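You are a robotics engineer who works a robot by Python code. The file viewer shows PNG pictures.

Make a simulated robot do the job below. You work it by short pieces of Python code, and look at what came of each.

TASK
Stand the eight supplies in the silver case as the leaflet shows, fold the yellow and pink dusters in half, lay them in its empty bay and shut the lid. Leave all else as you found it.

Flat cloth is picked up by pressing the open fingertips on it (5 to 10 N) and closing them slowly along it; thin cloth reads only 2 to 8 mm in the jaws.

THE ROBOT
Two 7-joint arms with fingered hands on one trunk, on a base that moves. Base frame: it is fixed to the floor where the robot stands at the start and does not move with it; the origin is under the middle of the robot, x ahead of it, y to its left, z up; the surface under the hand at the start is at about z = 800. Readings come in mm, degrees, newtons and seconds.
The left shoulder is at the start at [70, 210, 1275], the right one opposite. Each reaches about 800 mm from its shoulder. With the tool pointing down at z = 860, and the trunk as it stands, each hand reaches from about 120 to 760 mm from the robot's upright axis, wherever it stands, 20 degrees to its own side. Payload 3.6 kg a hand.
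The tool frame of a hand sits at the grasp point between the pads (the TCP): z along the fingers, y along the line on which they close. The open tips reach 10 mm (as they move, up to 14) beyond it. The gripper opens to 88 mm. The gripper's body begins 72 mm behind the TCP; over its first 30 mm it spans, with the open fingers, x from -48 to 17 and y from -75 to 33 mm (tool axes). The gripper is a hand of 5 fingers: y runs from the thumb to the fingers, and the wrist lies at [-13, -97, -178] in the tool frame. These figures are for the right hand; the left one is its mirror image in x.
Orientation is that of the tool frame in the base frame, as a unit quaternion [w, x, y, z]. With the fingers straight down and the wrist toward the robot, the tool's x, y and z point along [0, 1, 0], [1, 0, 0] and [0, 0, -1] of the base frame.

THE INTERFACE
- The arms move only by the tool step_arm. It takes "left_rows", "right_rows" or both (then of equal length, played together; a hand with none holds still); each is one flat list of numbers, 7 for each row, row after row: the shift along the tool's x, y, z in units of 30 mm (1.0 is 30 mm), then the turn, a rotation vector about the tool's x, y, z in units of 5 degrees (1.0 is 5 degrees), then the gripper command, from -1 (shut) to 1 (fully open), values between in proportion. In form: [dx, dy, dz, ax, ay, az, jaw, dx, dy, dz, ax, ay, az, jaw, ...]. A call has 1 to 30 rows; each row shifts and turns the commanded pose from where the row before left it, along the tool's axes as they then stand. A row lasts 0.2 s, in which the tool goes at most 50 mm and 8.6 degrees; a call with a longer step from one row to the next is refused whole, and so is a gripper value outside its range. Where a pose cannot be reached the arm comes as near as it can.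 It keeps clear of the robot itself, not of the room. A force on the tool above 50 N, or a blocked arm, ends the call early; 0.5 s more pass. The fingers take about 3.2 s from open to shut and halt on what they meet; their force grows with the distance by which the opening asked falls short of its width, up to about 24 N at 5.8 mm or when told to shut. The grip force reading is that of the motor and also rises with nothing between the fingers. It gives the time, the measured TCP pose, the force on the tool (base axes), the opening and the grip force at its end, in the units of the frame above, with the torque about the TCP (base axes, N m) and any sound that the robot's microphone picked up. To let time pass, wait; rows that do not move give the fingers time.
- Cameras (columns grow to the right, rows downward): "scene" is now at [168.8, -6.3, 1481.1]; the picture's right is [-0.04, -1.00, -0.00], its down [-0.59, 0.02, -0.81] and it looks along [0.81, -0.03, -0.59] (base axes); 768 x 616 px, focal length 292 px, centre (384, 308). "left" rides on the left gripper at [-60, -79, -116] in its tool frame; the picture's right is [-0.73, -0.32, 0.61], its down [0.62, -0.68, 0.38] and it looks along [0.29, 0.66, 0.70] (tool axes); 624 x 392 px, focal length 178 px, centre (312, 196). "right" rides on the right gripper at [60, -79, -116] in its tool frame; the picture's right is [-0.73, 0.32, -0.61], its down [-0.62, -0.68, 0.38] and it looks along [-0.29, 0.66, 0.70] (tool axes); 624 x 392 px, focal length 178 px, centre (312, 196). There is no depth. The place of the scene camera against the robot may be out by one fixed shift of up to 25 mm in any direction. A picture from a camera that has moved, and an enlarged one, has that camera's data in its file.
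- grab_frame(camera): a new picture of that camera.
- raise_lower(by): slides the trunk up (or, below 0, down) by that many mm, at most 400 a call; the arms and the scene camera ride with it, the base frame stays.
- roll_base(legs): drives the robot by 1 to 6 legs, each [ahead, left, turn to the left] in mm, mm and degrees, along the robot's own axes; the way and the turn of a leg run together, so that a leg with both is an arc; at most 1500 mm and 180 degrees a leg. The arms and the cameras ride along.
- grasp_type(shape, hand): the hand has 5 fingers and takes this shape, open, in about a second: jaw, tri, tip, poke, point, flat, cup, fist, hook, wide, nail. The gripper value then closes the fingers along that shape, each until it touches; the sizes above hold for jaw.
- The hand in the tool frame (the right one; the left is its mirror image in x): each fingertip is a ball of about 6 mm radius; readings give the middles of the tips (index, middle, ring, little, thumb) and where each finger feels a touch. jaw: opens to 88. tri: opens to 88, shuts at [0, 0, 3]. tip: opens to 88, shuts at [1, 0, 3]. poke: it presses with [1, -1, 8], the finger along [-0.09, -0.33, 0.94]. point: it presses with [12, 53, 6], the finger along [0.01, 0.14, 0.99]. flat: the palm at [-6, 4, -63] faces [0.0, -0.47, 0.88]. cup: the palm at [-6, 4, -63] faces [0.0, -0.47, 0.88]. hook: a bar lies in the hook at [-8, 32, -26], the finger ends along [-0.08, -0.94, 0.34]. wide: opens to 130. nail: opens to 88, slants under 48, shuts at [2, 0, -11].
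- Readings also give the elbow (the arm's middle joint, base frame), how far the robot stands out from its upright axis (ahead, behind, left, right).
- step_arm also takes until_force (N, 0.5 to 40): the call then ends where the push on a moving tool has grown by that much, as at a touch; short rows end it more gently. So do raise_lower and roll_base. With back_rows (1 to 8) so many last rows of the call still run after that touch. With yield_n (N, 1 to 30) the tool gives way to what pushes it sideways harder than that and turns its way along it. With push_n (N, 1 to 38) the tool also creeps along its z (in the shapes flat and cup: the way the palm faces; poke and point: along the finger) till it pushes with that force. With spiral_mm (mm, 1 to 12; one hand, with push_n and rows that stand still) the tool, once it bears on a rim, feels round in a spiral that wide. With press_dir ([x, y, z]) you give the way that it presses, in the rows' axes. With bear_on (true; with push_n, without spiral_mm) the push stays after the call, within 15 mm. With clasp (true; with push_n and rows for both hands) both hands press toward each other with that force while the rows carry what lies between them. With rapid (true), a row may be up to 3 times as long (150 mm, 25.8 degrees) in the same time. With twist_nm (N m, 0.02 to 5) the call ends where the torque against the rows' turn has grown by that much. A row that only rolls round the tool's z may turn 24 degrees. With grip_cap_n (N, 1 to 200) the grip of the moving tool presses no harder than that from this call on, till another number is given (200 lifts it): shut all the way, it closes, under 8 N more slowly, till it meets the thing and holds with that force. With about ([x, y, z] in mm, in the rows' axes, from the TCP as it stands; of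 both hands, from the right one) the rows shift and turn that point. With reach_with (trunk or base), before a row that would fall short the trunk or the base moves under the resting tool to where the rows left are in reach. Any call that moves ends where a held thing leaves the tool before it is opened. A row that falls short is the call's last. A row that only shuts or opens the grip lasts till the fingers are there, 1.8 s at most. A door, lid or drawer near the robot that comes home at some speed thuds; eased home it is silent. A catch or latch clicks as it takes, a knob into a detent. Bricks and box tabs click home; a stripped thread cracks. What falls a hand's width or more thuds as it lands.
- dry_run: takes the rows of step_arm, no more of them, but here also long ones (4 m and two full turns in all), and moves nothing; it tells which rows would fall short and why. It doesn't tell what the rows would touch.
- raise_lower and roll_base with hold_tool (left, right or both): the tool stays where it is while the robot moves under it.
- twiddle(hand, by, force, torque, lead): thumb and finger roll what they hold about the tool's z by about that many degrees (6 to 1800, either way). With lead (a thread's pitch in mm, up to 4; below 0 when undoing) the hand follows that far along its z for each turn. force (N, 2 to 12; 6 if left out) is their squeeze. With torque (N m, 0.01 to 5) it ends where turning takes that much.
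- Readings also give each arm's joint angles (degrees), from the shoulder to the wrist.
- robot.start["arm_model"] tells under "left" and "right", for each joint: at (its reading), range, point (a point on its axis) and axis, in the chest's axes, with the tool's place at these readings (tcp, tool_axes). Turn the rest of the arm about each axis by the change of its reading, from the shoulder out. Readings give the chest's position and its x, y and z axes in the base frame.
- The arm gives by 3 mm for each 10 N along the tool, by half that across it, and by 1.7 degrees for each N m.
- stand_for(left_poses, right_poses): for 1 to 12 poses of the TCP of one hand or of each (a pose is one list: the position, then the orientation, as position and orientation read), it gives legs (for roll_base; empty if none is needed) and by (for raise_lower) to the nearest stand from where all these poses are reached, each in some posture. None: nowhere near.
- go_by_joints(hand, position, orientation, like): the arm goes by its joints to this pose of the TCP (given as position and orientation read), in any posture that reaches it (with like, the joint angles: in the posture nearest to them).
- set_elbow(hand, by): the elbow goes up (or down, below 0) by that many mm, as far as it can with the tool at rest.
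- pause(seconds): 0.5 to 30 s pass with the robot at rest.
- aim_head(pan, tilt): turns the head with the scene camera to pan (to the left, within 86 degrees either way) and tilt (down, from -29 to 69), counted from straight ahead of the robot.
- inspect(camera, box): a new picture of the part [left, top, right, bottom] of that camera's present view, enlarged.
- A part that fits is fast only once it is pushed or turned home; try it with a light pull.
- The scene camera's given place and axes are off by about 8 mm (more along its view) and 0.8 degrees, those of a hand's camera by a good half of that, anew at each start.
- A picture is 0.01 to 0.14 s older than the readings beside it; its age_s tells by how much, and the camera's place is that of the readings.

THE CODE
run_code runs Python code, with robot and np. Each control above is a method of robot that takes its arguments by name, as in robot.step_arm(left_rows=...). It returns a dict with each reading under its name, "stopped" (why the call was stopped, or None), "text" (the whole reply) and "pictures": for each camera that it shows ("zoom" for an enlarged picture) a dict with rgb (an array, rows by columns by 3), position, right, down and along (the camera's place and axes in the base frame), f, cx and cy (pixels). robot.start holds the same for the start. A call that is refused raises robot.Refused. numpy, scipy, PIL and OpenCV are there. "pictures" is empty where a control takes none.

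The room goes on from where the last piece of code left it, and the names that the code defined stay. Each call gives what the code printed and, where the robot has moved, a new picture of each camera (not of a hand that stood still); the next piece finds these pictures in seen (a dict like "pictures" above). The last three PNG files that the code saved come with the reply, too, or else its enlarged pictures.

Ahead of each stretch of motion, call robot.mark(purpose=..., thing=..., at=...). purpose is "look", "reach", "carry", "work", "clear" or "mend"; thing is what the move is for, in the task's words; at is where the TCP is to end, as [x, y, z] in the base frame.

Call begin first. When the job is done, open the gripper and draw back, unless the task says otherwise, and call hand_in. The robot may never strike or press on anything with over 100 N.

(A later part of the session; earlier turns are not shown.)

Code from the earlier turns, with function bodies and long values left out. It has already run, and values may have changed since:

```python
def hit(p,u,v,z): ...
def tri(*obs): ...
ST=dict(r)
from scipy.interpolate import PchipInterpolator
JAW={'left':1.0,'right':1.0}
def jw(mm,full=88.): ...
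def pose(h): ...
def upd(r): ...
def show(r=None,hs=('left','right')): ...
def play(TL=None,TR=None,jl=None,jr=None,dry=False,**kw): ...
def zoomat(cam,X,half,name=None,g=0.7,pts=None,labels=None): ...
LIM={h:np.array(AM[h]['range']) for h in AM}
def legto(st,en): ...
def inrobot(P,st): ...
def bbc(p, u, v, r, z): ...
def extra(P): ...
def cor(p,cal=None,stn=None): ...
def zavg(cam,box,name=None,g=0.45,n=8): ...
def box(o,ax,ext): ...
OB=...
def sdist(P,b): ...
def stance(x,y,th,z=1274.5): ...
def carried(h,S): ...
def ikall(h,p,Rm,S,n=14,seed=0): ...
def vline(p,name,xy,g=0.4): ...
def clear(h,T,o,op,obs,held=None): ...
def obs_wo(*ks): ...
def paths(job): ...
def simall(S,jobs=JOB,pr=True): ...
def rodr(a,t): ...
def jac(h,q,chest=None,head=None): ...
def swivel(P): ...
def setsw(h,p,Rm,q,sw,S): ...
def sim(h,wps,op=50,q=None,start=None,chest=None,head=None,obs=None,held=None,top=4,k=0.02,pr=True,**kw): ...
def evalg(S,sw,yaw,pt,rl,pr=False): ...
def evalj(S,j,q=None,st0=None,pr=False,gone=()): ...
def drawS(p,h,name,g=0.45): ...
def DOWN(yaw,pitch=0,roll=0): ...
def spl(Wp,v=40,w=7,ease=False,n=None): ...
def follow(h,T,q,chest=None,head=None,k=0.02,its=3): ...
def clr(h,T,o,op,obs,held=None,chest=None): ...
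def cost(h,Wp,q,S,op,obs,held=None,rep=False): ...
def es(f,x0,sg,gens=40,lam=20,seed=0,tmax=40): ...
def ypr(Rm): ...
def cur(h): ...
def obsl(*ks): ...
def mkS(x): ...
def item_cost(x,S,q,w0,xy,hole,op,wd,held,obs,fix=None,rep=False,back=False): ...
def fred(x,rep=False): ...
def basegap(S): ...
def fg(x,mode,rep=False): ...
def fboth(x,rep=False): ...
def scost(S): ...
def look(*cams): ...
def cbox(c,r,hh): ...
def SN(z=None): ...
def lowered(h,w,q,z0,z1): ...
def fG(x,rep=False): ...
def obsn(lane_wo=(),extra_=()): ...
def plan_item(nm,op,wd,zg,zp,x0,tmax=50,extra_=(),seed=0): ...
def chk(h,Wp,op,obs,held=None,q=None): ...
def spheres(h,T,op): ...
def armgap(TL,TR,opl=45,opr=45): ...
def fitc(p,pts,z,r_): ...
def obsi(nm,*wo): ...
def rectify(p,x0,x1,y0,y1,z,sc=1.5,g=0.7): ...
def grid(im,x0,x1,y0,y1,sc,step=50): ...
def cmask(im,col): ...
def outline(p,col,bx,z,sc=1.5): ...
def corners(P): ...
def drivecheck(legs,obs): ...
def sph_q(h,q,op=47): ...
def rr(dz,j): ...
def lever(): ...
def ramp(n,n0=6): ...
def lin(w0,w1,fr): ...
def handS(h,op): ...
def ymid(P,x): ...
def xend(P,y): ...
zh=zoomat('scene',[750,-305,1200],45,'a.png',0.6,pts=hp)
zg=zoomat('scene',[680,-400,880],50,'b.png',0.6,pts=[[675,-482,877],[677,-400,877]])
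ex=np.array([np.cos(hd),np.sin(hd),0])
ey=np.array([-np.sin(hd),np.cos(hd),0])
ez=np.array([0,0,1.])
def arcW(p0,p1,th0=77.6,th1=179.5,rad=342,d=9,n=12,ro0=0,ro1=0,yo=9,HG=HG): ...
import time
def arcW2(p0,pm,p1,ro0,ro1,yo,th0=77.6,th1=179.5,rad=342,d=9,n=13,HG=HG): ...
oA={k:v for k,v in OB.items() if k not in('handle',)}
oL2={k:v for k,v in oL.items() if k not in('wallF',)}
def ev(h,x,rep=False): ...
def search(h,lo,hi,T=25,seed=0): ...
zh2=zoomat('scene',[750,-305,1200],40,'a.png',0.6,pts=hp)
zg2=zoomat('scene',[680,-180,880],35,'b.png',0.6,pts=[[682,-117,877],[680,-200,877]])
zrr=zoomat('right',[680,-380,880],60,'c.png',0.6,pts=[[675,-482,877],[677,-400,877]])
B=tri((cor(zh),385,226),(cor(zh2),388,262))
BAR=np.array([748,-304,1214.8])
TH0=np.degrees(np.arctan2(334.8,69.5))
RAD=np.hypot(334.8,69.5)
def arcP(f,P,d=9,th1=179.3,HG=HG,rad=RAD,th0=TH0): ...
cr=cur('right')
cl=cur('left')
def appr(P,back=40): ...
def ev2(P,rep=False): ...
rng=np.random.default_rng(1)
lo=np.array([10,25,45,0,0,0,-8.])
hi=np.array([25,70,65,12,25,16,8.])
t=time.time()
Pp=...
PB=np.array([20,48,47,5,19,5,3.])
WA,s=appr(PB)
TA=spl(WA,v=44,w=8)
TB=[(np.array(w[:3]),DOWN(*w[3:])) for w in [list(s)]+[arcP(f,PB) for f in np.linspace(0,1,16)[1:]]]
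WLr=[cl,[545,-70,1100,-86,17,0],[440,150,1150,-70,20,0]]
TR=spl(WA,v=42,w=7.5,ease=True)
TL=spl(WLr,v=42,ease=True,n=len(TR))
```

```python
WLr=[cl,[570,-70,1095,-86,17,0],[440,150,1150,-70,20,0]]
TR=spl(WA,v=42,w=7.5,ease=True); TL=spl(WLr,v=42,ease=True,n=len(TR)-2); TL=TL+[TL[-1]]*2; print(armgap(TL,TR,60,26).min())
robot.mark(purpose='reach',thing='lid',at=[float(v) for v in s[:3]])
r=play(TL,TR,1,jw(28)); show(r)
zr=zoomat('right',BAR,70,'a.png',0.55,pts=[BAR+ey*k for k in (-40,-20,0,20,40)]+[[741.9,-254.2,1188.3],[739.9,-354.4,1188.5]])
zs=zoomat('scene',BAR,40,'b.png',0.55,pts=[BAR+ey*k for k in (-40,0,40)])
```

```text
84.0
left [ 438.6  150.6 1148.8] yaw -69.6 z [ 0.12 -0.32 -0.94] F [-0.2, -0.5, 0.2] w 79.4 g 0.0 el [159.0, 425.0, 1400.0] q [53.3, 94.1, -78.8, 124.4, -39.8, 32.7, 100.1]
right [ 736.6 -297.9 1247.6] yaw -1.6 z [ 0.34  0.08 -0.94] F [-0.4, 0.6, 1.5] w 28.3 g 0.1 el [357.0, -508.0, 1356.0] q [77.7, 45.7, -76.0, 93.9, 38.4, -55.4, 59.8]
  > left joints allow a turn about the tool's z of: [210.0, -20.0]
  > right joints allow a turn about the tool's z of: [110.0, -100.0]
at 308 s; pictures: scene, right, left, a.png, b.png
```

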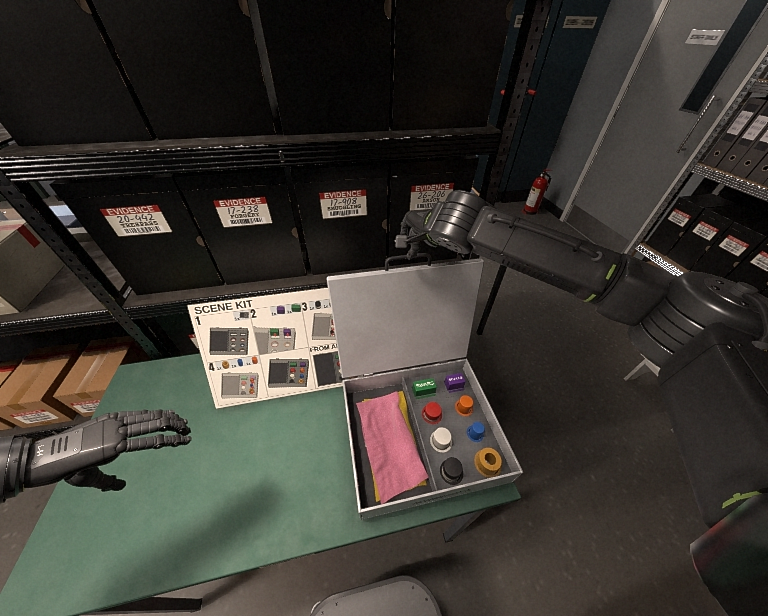

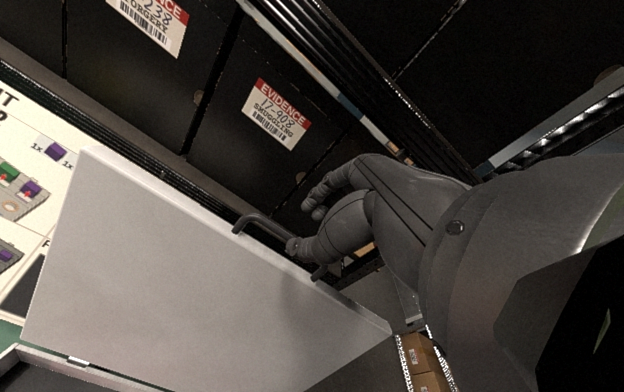

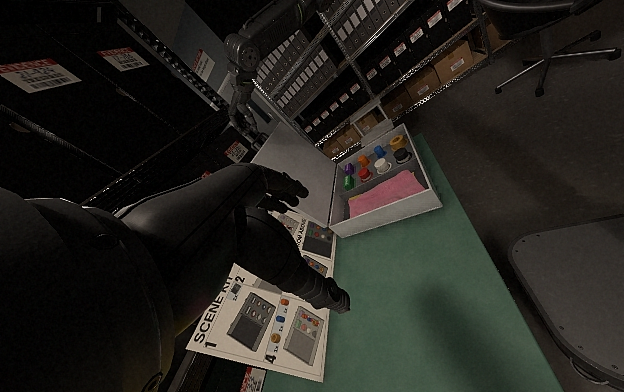

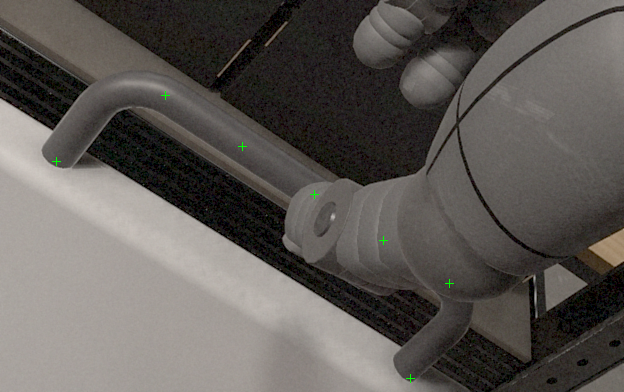

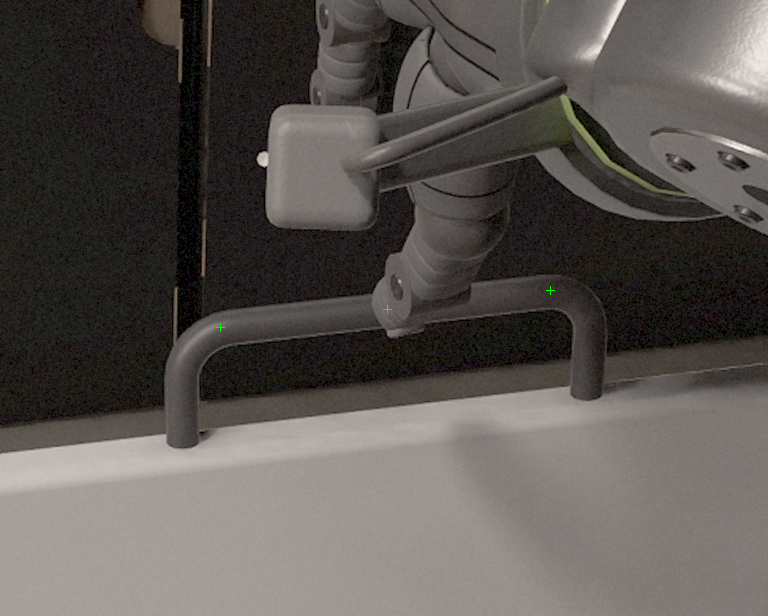

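```python
zc=zoomat('scene',[525,-300,840],105,'a.png',0.65)
zr=zoomat('right',[681,-192,880],45,'b.png',0.6,pts=[[681,-192,880]])
zl=zoomat('left',[681,-192,880],35,'c.png',0.5,pts=[[681,-192,880],[676,-410,880]])
```

```text
at 311 s; pictures: a.png, b.png, c.png
```

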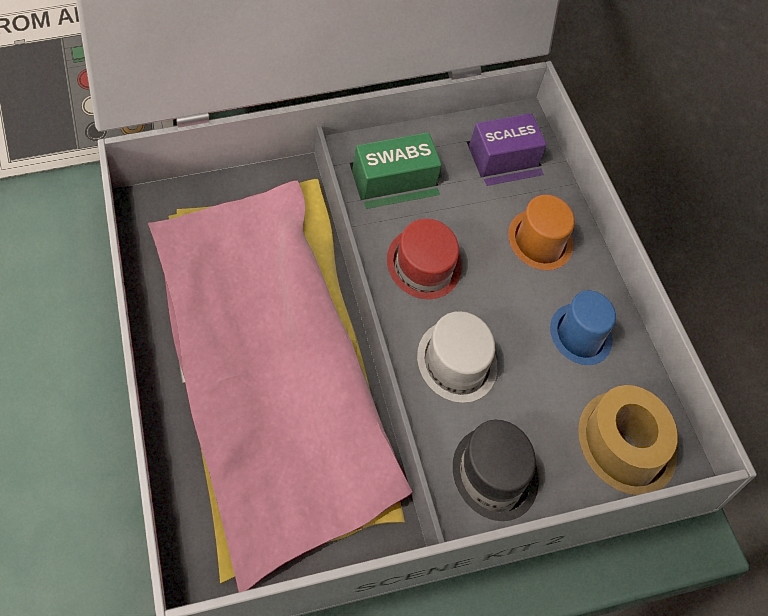

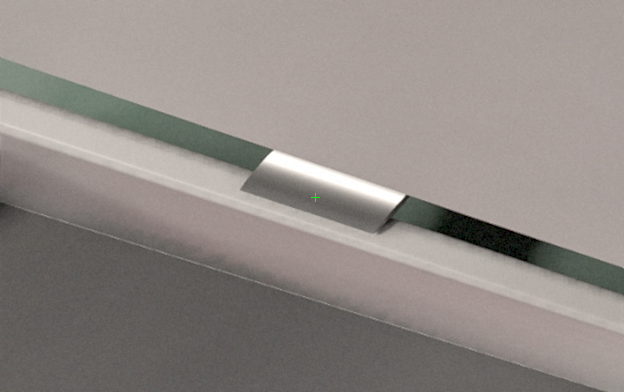

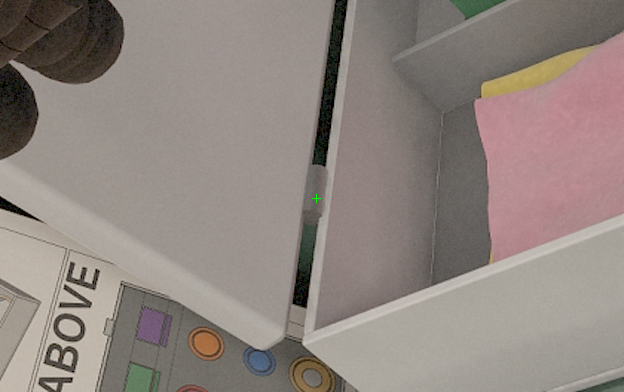

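```python
cr=cur('right'); s=np.array(arcP(0,PB,6.5))
F0=np.array(ST['right_contact_force'])
robot.mark(purpose='reach',thing='lid',at=[float(v) for v in s[:3]])
T=lin(cr,list(s),ramp(5,2))
r=play(TR=T,jr=[jw(28)]*3+[jw(24),jw(20)]); show(r,('right',))
if not r['stopped'] and np.linalg.norm(np.array(ST['right_contact_force'])-F0)<5:
    r=upd(robot.step_arm(right_rows=rr(0,-1)*2,grip_cap_n=12)); JAW['right']=-1; show(r,('right',)); print(ST['right_fingertips'])
zr=zoomat('right',BAR,70,'a.png',0.55)
zs=zoomat('scene',BAR,40,'b.png',0.55)
```

```text
right [ 749.9 -294.9 1208.5] yaw -1.1 z [ 0.34  0.08 -0.94] F [-0.3, 0.8, 1.7] w 19.6 g 0.1 el [362.0, -498.0, 1338.0] q [73.9, 43.0, -76.5, 88.9, 34.9, -50.7, 60.1]
  > right joints allow a turn about the tool's z of: [110.0, -30.0]
right [ 750.5 -295.2 1207.7] yaw -1.0 z [ 0.34  0.08 -0.94] F [0.4, 0.7, 0.9] w 0.0 g 12.5 el [362.0, -498.0, 1338.0] q [73.8, 43.1, -76.6, 88.9, 35.0, -50.6, 60.0]
  > left_mean force: [-0.36, -0.35, 0.23]
  > right_mean force: [-0.15, 0.73, 1.55]
  > right_touch: [[5.4, 0.4, -3.0], -, [-23.3, 1.7, -7.1], [-35.9, 1.7, -10.3], [1.2, -3.5, -5.2]]
  > right joints allow a turn about the tool's z of: [110.0, -30.0]
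[[5.1, 1.4, 3.1], [-8.9, 0.7, 0.5], [-23.4, -0.7, -0.1], [-35.7, 6.4, -9.8], [-0.4, -6.1, 1.2]]
at 316 s; pictures: scene, right, a.png, b.png
```

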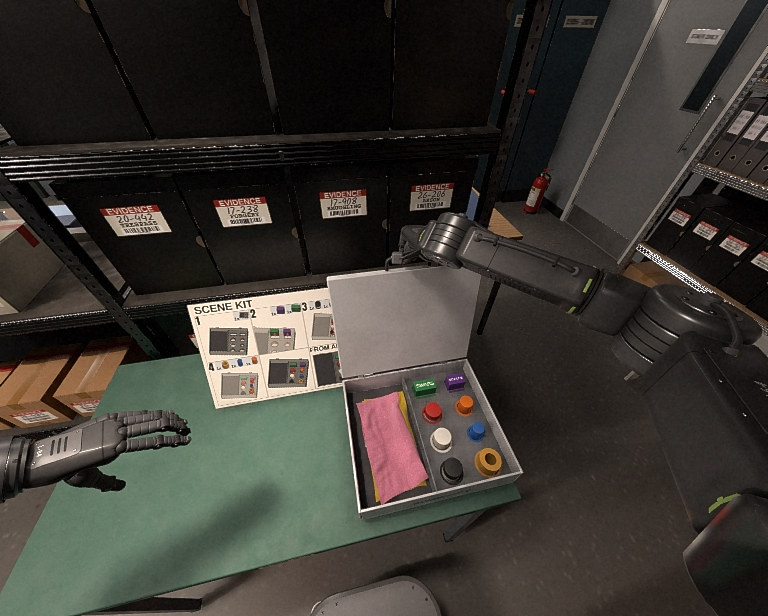

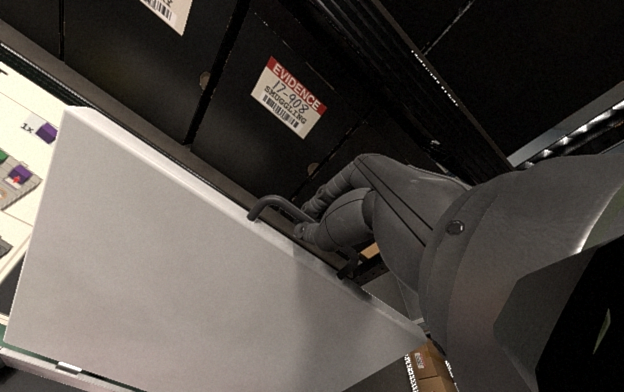

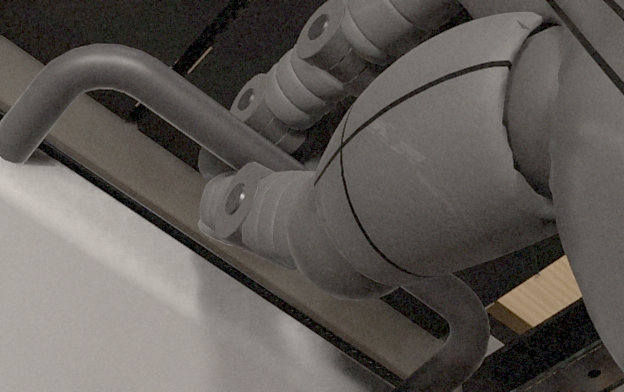

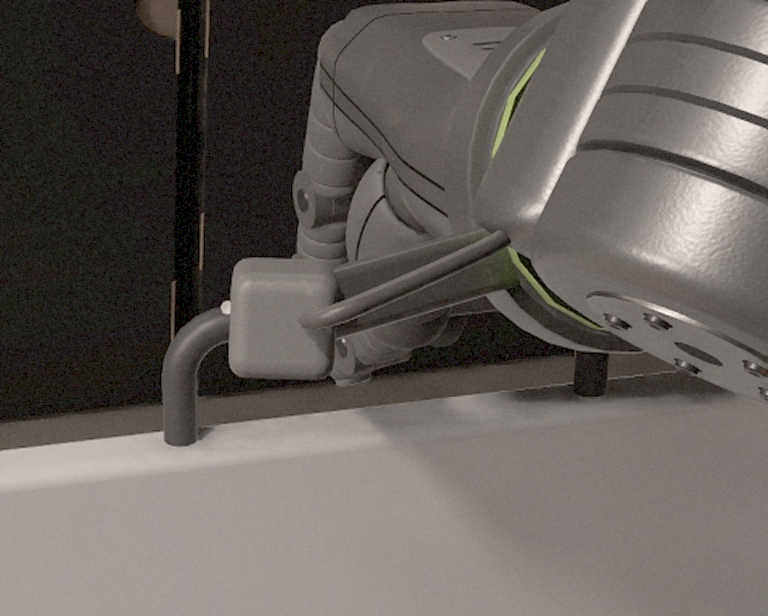

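```python
def arcT(f0,f1,n,P=PB,d=lambda f:7.3+3.5*min(1,f/0.12),e0=True,e1=True):
    k=np.arange(n); wt=np.ones(n)
    if e0: wt=np.minimum(wt,(k+1)/3)
    if e1: wt=np.minimum(wt,(n-k)/3)
    fs=f0+(f1-f0)*np.cumsum(wt)/wt.sum()
    return [(np.array(w[:3]),DOWN(*w[3:])) for w in (arcP(f,P,d(f)) for f in fs)]
def fr_(f):
    th=np.radians(TH0+(179.3-TH0)*f); F=np.array(ST['right_contact_force'])-F0
    er=np.cos(th)*ex+np.sin(th)*ez; et=-np.sin(th)*ex+np.cos(th)*ez
    print('f',f,'radial %.1f tang %.1f side %.1f'%(F@er,F@et,F@ey),ST['right_fingertips'],r.get('right_touch')); return F@er,F@et,F@ey
robot.mark(purpose='work',thing='lid',at=[float(v) for v in arcP(1,PB,10.8)[:3]])
r=play(TR=arcT(0,0.3,10),jr=-1); show(r,('right',)); a=fr_(0.3)
if not r['stopped'] and abs(a[0])<7 and abs(a[2])<7 and abs(a[1])<15:
    r=play(TR=arcT(0.3,0.93,18),jr=-1); show(r,('right',)); a=fr_(0.93)
zs=zoomat('scene',[400,-300,900],110,'b.png',0.6)
```

```text
right [ 576.3 -289.8 1198.2] yaw -0.9 z [ 0.65  0.28 -0.71] F [2.7, -3.6, -3.9] w 0.0 g 11.9 el [219.0, -583.0, 1307.0] q [41.4, 69.6, -67.9, 132.0, -22.2, -46.3, 103.8]
  > right_touch: [[7.5, 0.5, -4.1], -, -, -, [0.8, -5.2, -5.3]]
  > right joints allow a turn about the tool's z of: [40.0, -300.0]
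f 0.3 radial -6.1 tang -1.3 side -4.1 [[7.0, 1.8, 3.1], [-8.9, 0.7, 0.5], [-22.6, -1.3, -0.7], [-35.0, 3.7, -11.0], [-0.4, -6.1, 1.2]] [[7.5, 0.5, -4.1], None, None, None, [0.8, -5.2, -5.3]]
right [ 348.4 -283.3  922.2] yaw 1.8 z [ 0.72  0.18 -0.67] F [6.1, -0.7, 1.0] w 0.0 g 11.6 el [103.0, -522.0, 1183.0] q [-7.9, 50.7, -75.1, 99.5, -96.8, -69.5, 138.4]
  > right_touch: [[5.4, 1.9, -3.2], -, [-22.1, 0.6, -9.3], -, [2.0, -4.4, -4.5]]
  > right joints allow a turn about the tool's z of: [160.0, -190.0]
f 0.93 radial -6.5 tang -0.4 side -1.2 [[4.1, 2.9, 3.7], [-9.0, -0.8, 2.1], [-22.6, -1.3, -0.7], [-36.1, 7.4, -11.1], [1.4, -7.1, 1.8]] [[5.4, 1.9, -3.2], None, [-22.1, 0.6, -9.3], None, [2.0, -4.4, -4.5]]
at 323 s; pictures: scene, right, b.png
```

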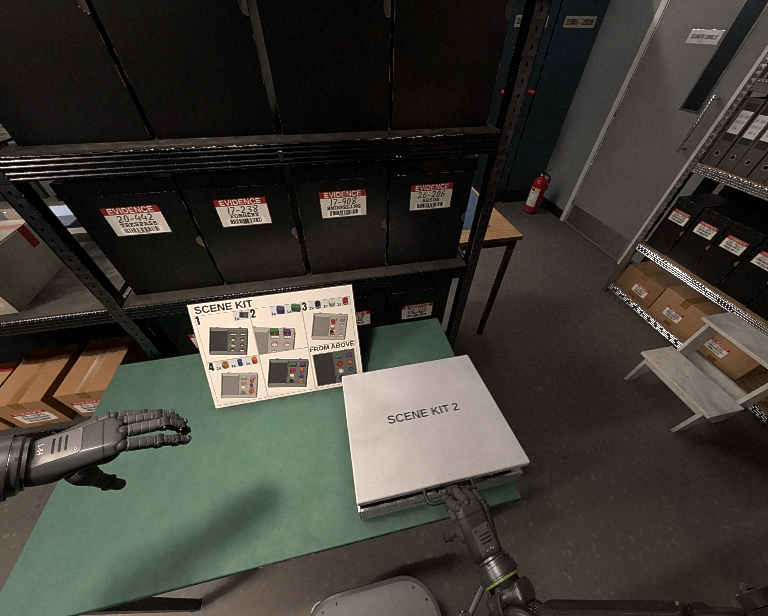

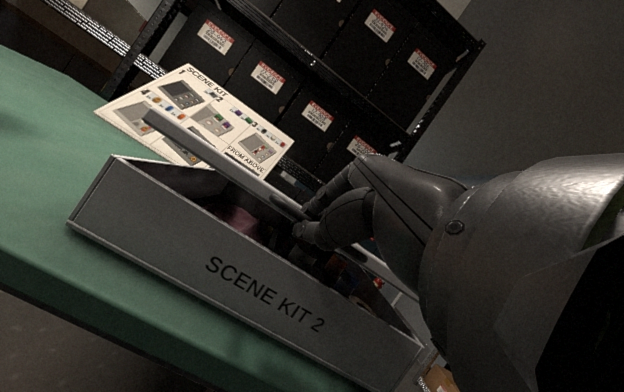

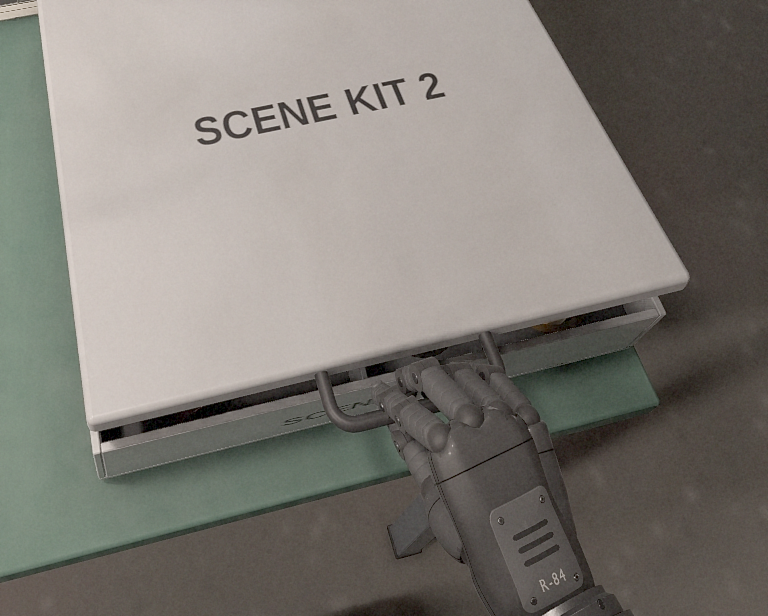

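```python
T=arcT(0.93,1.015,12,d=lambda f:10.8+min(1.5,(f-0.93)*60),e1=False)
print(T[-1][0])
r=play(TR=T,jr=-1,until_force=7); show(r,('right',)); fr_(1); print([l for l in r['text'].split('\n') if 'sound' in l or 'heard' in l])
zr=zoomat('right',[366,-290,877],150,'a.png',0.6)
zs=zoomat('scene',[400,-300,900],110,'b.png',0.6)
```

```text
[ 345.81 -284.31  866.78]
STOPPED stopped in row 8 (right hand): the force on the tool changed by as much as was asked; the commanded pose now lies on the row's line, as far along as the tool got
right [ 347.1 -284.1  897.5] yaw 1.2 z [ 0.73  0.14 -0.67] F [4.1, -0.5, -2.8] w 0.0 g 11.4 el [92.0, -502.0, 1167.0] q [-10.6, 45.7, -71.1, 92.8, -99.1, -69.0, 139.7]
  > right_touch: [[8.0, 2.1, -4.6], -, [-23.9, 1.4, -9.1], -, [2.3, -4.3, -5.8]]
  > right joints allow a turn about the tool's z of: [190.0, -180.0]
  > stopped in row 8 (right hand): the force on the tool changed by as much as was asked; the commanded pose now lies on the row's line, as far along as the tool got
f 1 radial -4.6 tang 4.2 side -1.0 [[9.2, 2.0, 2.7], [-9.7, -1.6, 1.1], [-21.4, -1.5, -1.1], [-35.5, 8.4, -10.6], [1.0, -4.7, 2.3]] [[8.0, 2.1, -4.6], None, [-23.9, 1.4, -9.1], None, [2.3, -4.3, -5.8]]
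[]
at 328 s; pictures: scene, right, a.png, b.png
```

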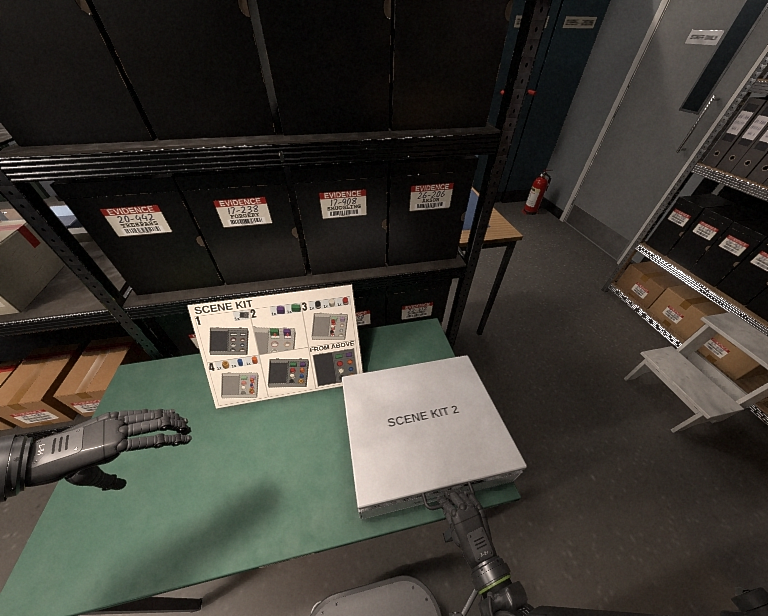

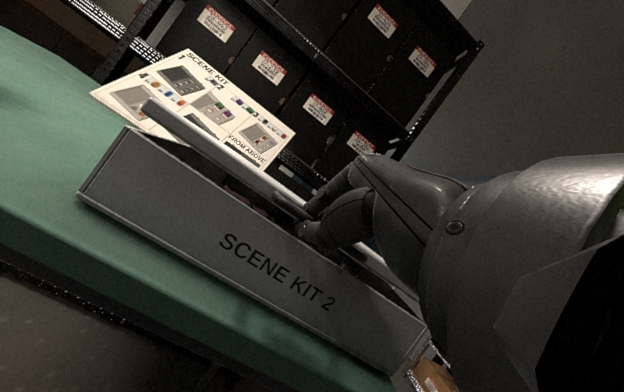

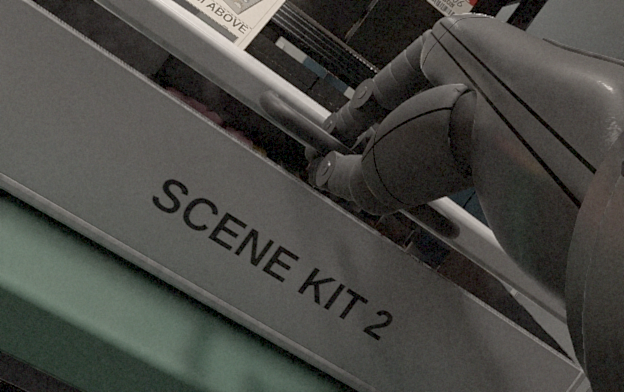

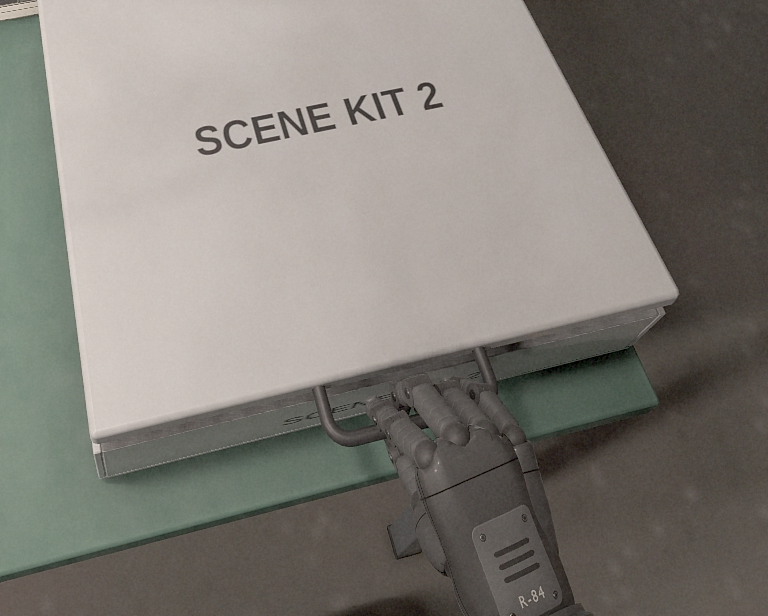

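```python
cr=cur('right'); e=arcP(1.012,PB,12.3); print(e)
T=lin(cr,e,np.linspace(0,1,9)[1:])
r=play(TR=T,jr=-1,until_force=13); show(r,('right',)); fr_(1); print([l for l in r['text'].split('\n') if 'sound' in l or 'heard' in l])
zr=zoomat('right',[366,-290,877],150,'a.png',0.6)
zl=zoomat('left',[500,-115,870],70,'b.png',0.5)
```

```text
[np.float64(345.79398350104634), np.float64(-284.3075798744241), np.float64(868.585845108527), np.float64(1.7), 47.0, 5.0]
STOPPED stopped in row 8 (right hand): the force on the tool changed by as much as was asked; the commanded pose now lies on the row's line, as far along as the tool got
right [ 346.7 -281.9  876.2] yaw 1.5 z [ 0.72  0.11 -0.68] F [5.9, 3.0, 3.3] w 0.0 g 12.2 el [93.0, -488.0, 1156.0] q [-10.0, 42.4, -71.2, 87.1, -99.7, -69.2, 141.2]
  > right_touch: [[4.1, 6.5, -13.0], -, -, -, -]
  > right joints allow a turn about the tool's z of: [190.0, -180.0]
  > heard: click
  > stopped in row 8 (right hand): the force on the tool changed by as much as was asked; the commanded pose now lies on the row's line, as far along as the tool got
f 1 radial -6.2 tang -1.9 side 2.5 [[1.7, 6.7, 5.5], [-8.4, 1.0, 2.5], [-23.1, -1.5, -1.3], [-36.0, 9.4, -11.0], [-0.5, -0.4, 0.2]] [[4.1, 6.5, -13.0], None, None, None, None]
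['heard: click']
at 333 s; pictures: scene, right, a.png, b.png
```

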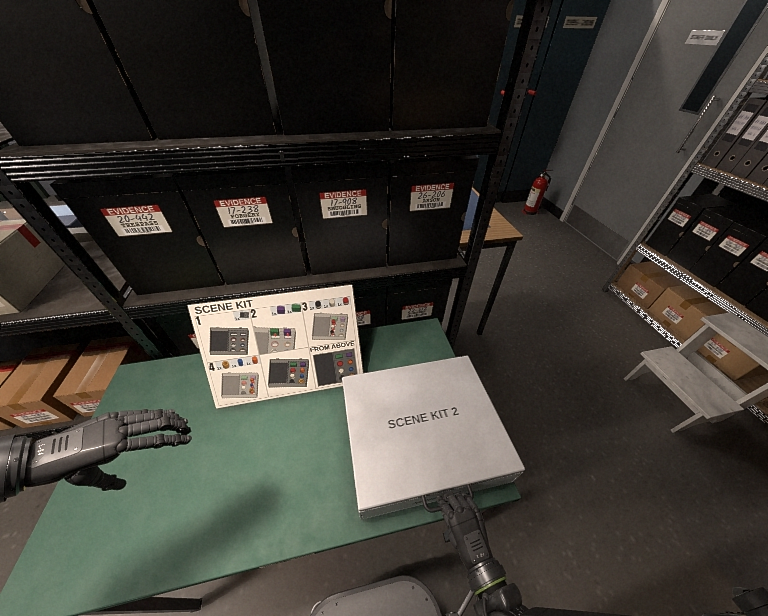

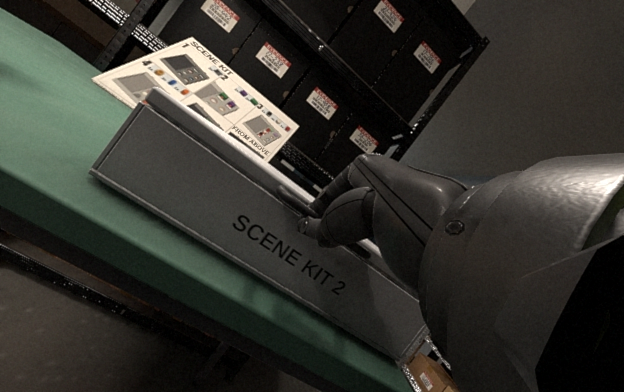

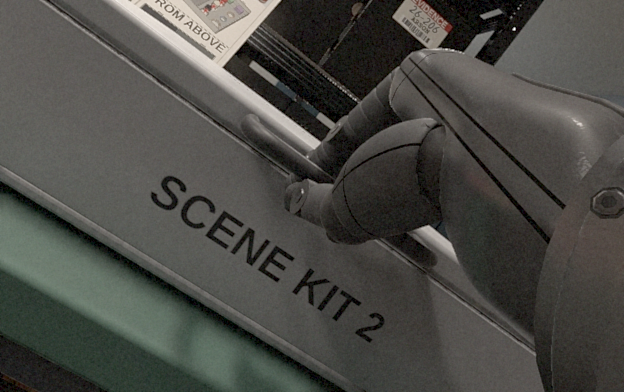

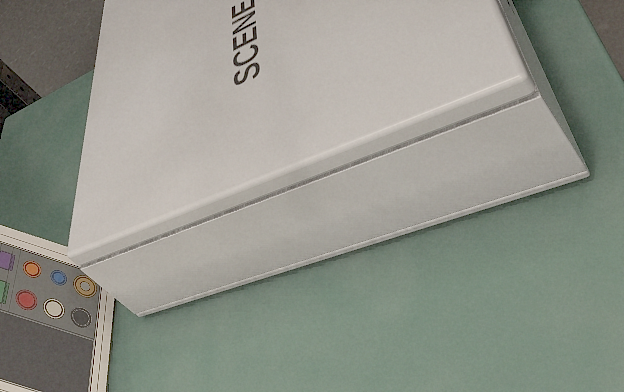

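```python
cr=cur('right'); zt=pose('right')[1][:,2]; p=np.array(cr[:3])
w1=list(p-7*zt)+cr[3:]; w2=list(p-45*zt)+cr[3:]
for e in ([290,-330,985,5,45,8],[300,-400,980,10,45,10],[280,-380,960,15,50,10]):
    chk('right',[w1,w2,e],60,{k:OB[k] for k in('table','wallF','wallR')})
```

```text
n 4 err 2 jm [46. 70. 76. 29. 64.  8. 33.] dq 8 q [ -20.   68.  -71.  115. -100.  -72.  139.] el [  84. -573. 1263.] 
       [(45, 'self', 'cam', 0), (48, 'wallF', 'tip', 0), (73, 'table', 'tip', 0), (157, 'wallR', 'little', 0)]
   n 5 err 0 jm [48. 70. 75. 36. 57.  9. 13.] dq 9 q [ -17.   76.  -72.  106. -107.  -71.  159.] el [ 104. -592. 1302.] 
       [(45, 'self', 'cam', 0), (50, 'wallF', 'tip', 0), (76, 'table', 'tip', 0), (127, 'wallR', 'tip', 4)]
   n 4 err 0 jm [48. 71. 73. 43. 48.  6. 10.] dq 12 q [ -16.   70.  -74.   97. -116.  -75.  162.] el [  95. -578. 1270.] 
       [(44, 'self', 'cam', 0), (54, 'wallF', 'tip', 0), (79, 'table', 'tip', 0), (134, 'wallR', 'little', 3)]
at 333 s; pictures: none, as the robot has not moved
```

```python
e=[285,-330,985,5,45,8]
robot.mark(purpose='clear',thing='lid',at=[285,-330,985])
T=lin(cr,w1,[0.15,0.45,0.75,1,1.2])
js=[jw(14),jw(20),jw(26),jw(30),jw(32)]
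T2=spl([list(p-8.4*zt)+cr[3:],w2,e],v=24,ease=True)
r=play(TR=T+T2,jr=js+[jw(36),jw(42)]+[1]*(len(T2)-2),grip_cap_n=200); show(r)
if not r['stopped']:
    r=upd(robot.step_arm(right_rows=rr(0,1))); show(r,('right',))
zs=zoomat('scene',[525,-300,870],120,'a.png',0.65)
zr=zoomat('right',[400,-300,860],170,'b.png',0.6)
zl=zoomat('left',[520,-115,860],75,'c.png',0.5)
```

```text
left [ 438.1  150.3 1148.9] yaw -69.8 z [ 0.12 -0.32 -0.94] F [-0.4, -0.3, 0.4] w 79.4 g 0.0 el [160.0, 425.0, 1399.0] q [53.3, 93.8, -78.7, 124.1, -40.0, 32.9, 100.3]
right [ 282.5 -330.   983.2] yaw 5.4 z [ 0.69  0.18 -0.7 ] F [-0.1, 2.5, 1.2] w 87.6 g 0.0 el [65.0, -570.0, 1261.0] q [-28.2, 65.8, -63.0, 115.1, -102.6, -70.1, 138.4]
  > right joints allow a turn about the tool's z of: [150.0, -180.0]
right [ 282.6 -330.   983. ] yaw 5.4 z [ 0.69  0.18 -0.7 ] F [0.1, 2.4, 1.6] w 87.6 g 0.0 el [65.0, -570.0, 1261.0] q [-28.2, 65.7, -63.0, 115.1, -102.6, -70.1, 138.4]
  > left_mean force: [-0.6, -0.31, 0.12]
  > right_mean force: [-0.19, 2.42, 1.58]
  > right joints allow a turn about the tool's z of: [150.0, -180.0]
at 339 s; pictures: scene, right, a.png, b.png, c.png
```

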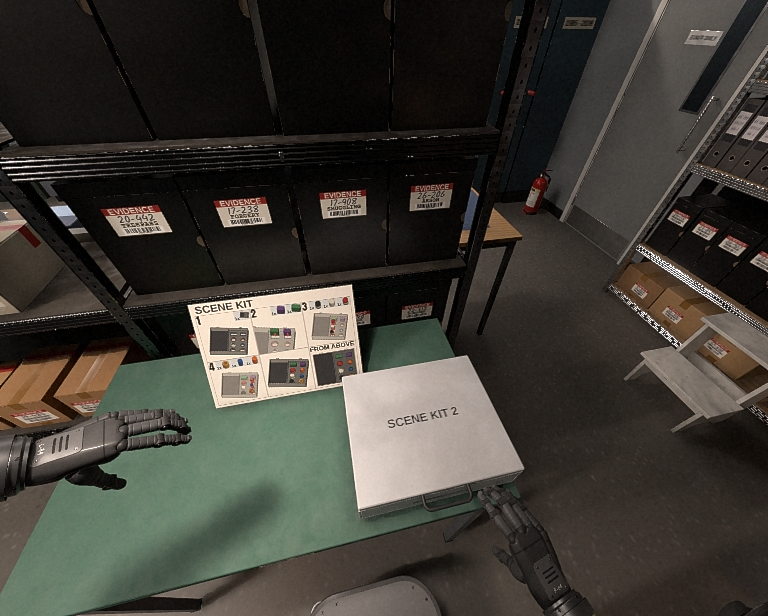

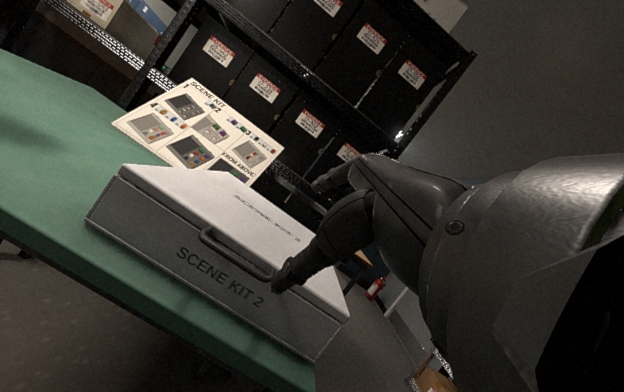

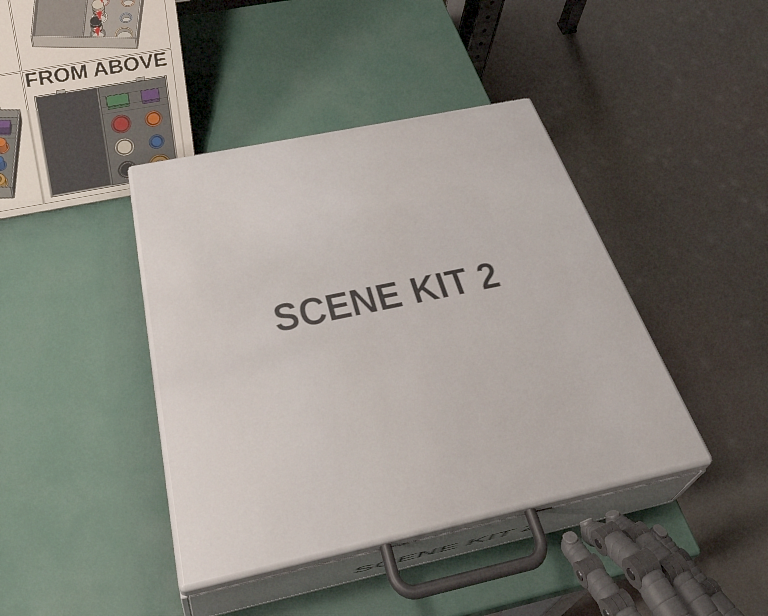

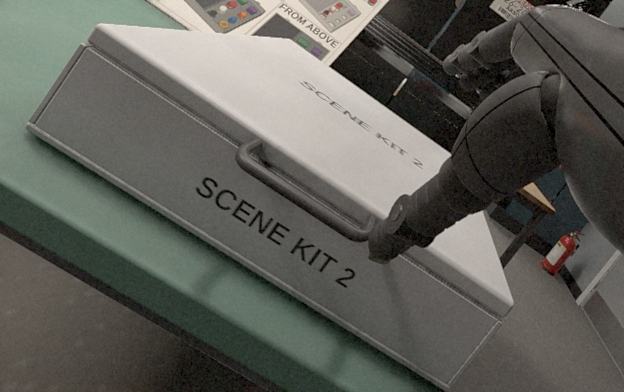

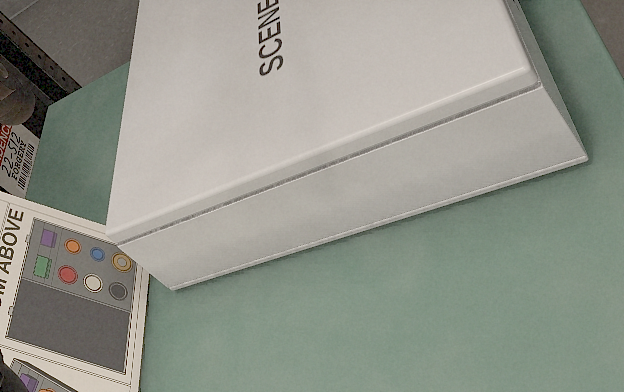

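Request:
hand_in()

```text
Handed in.
```

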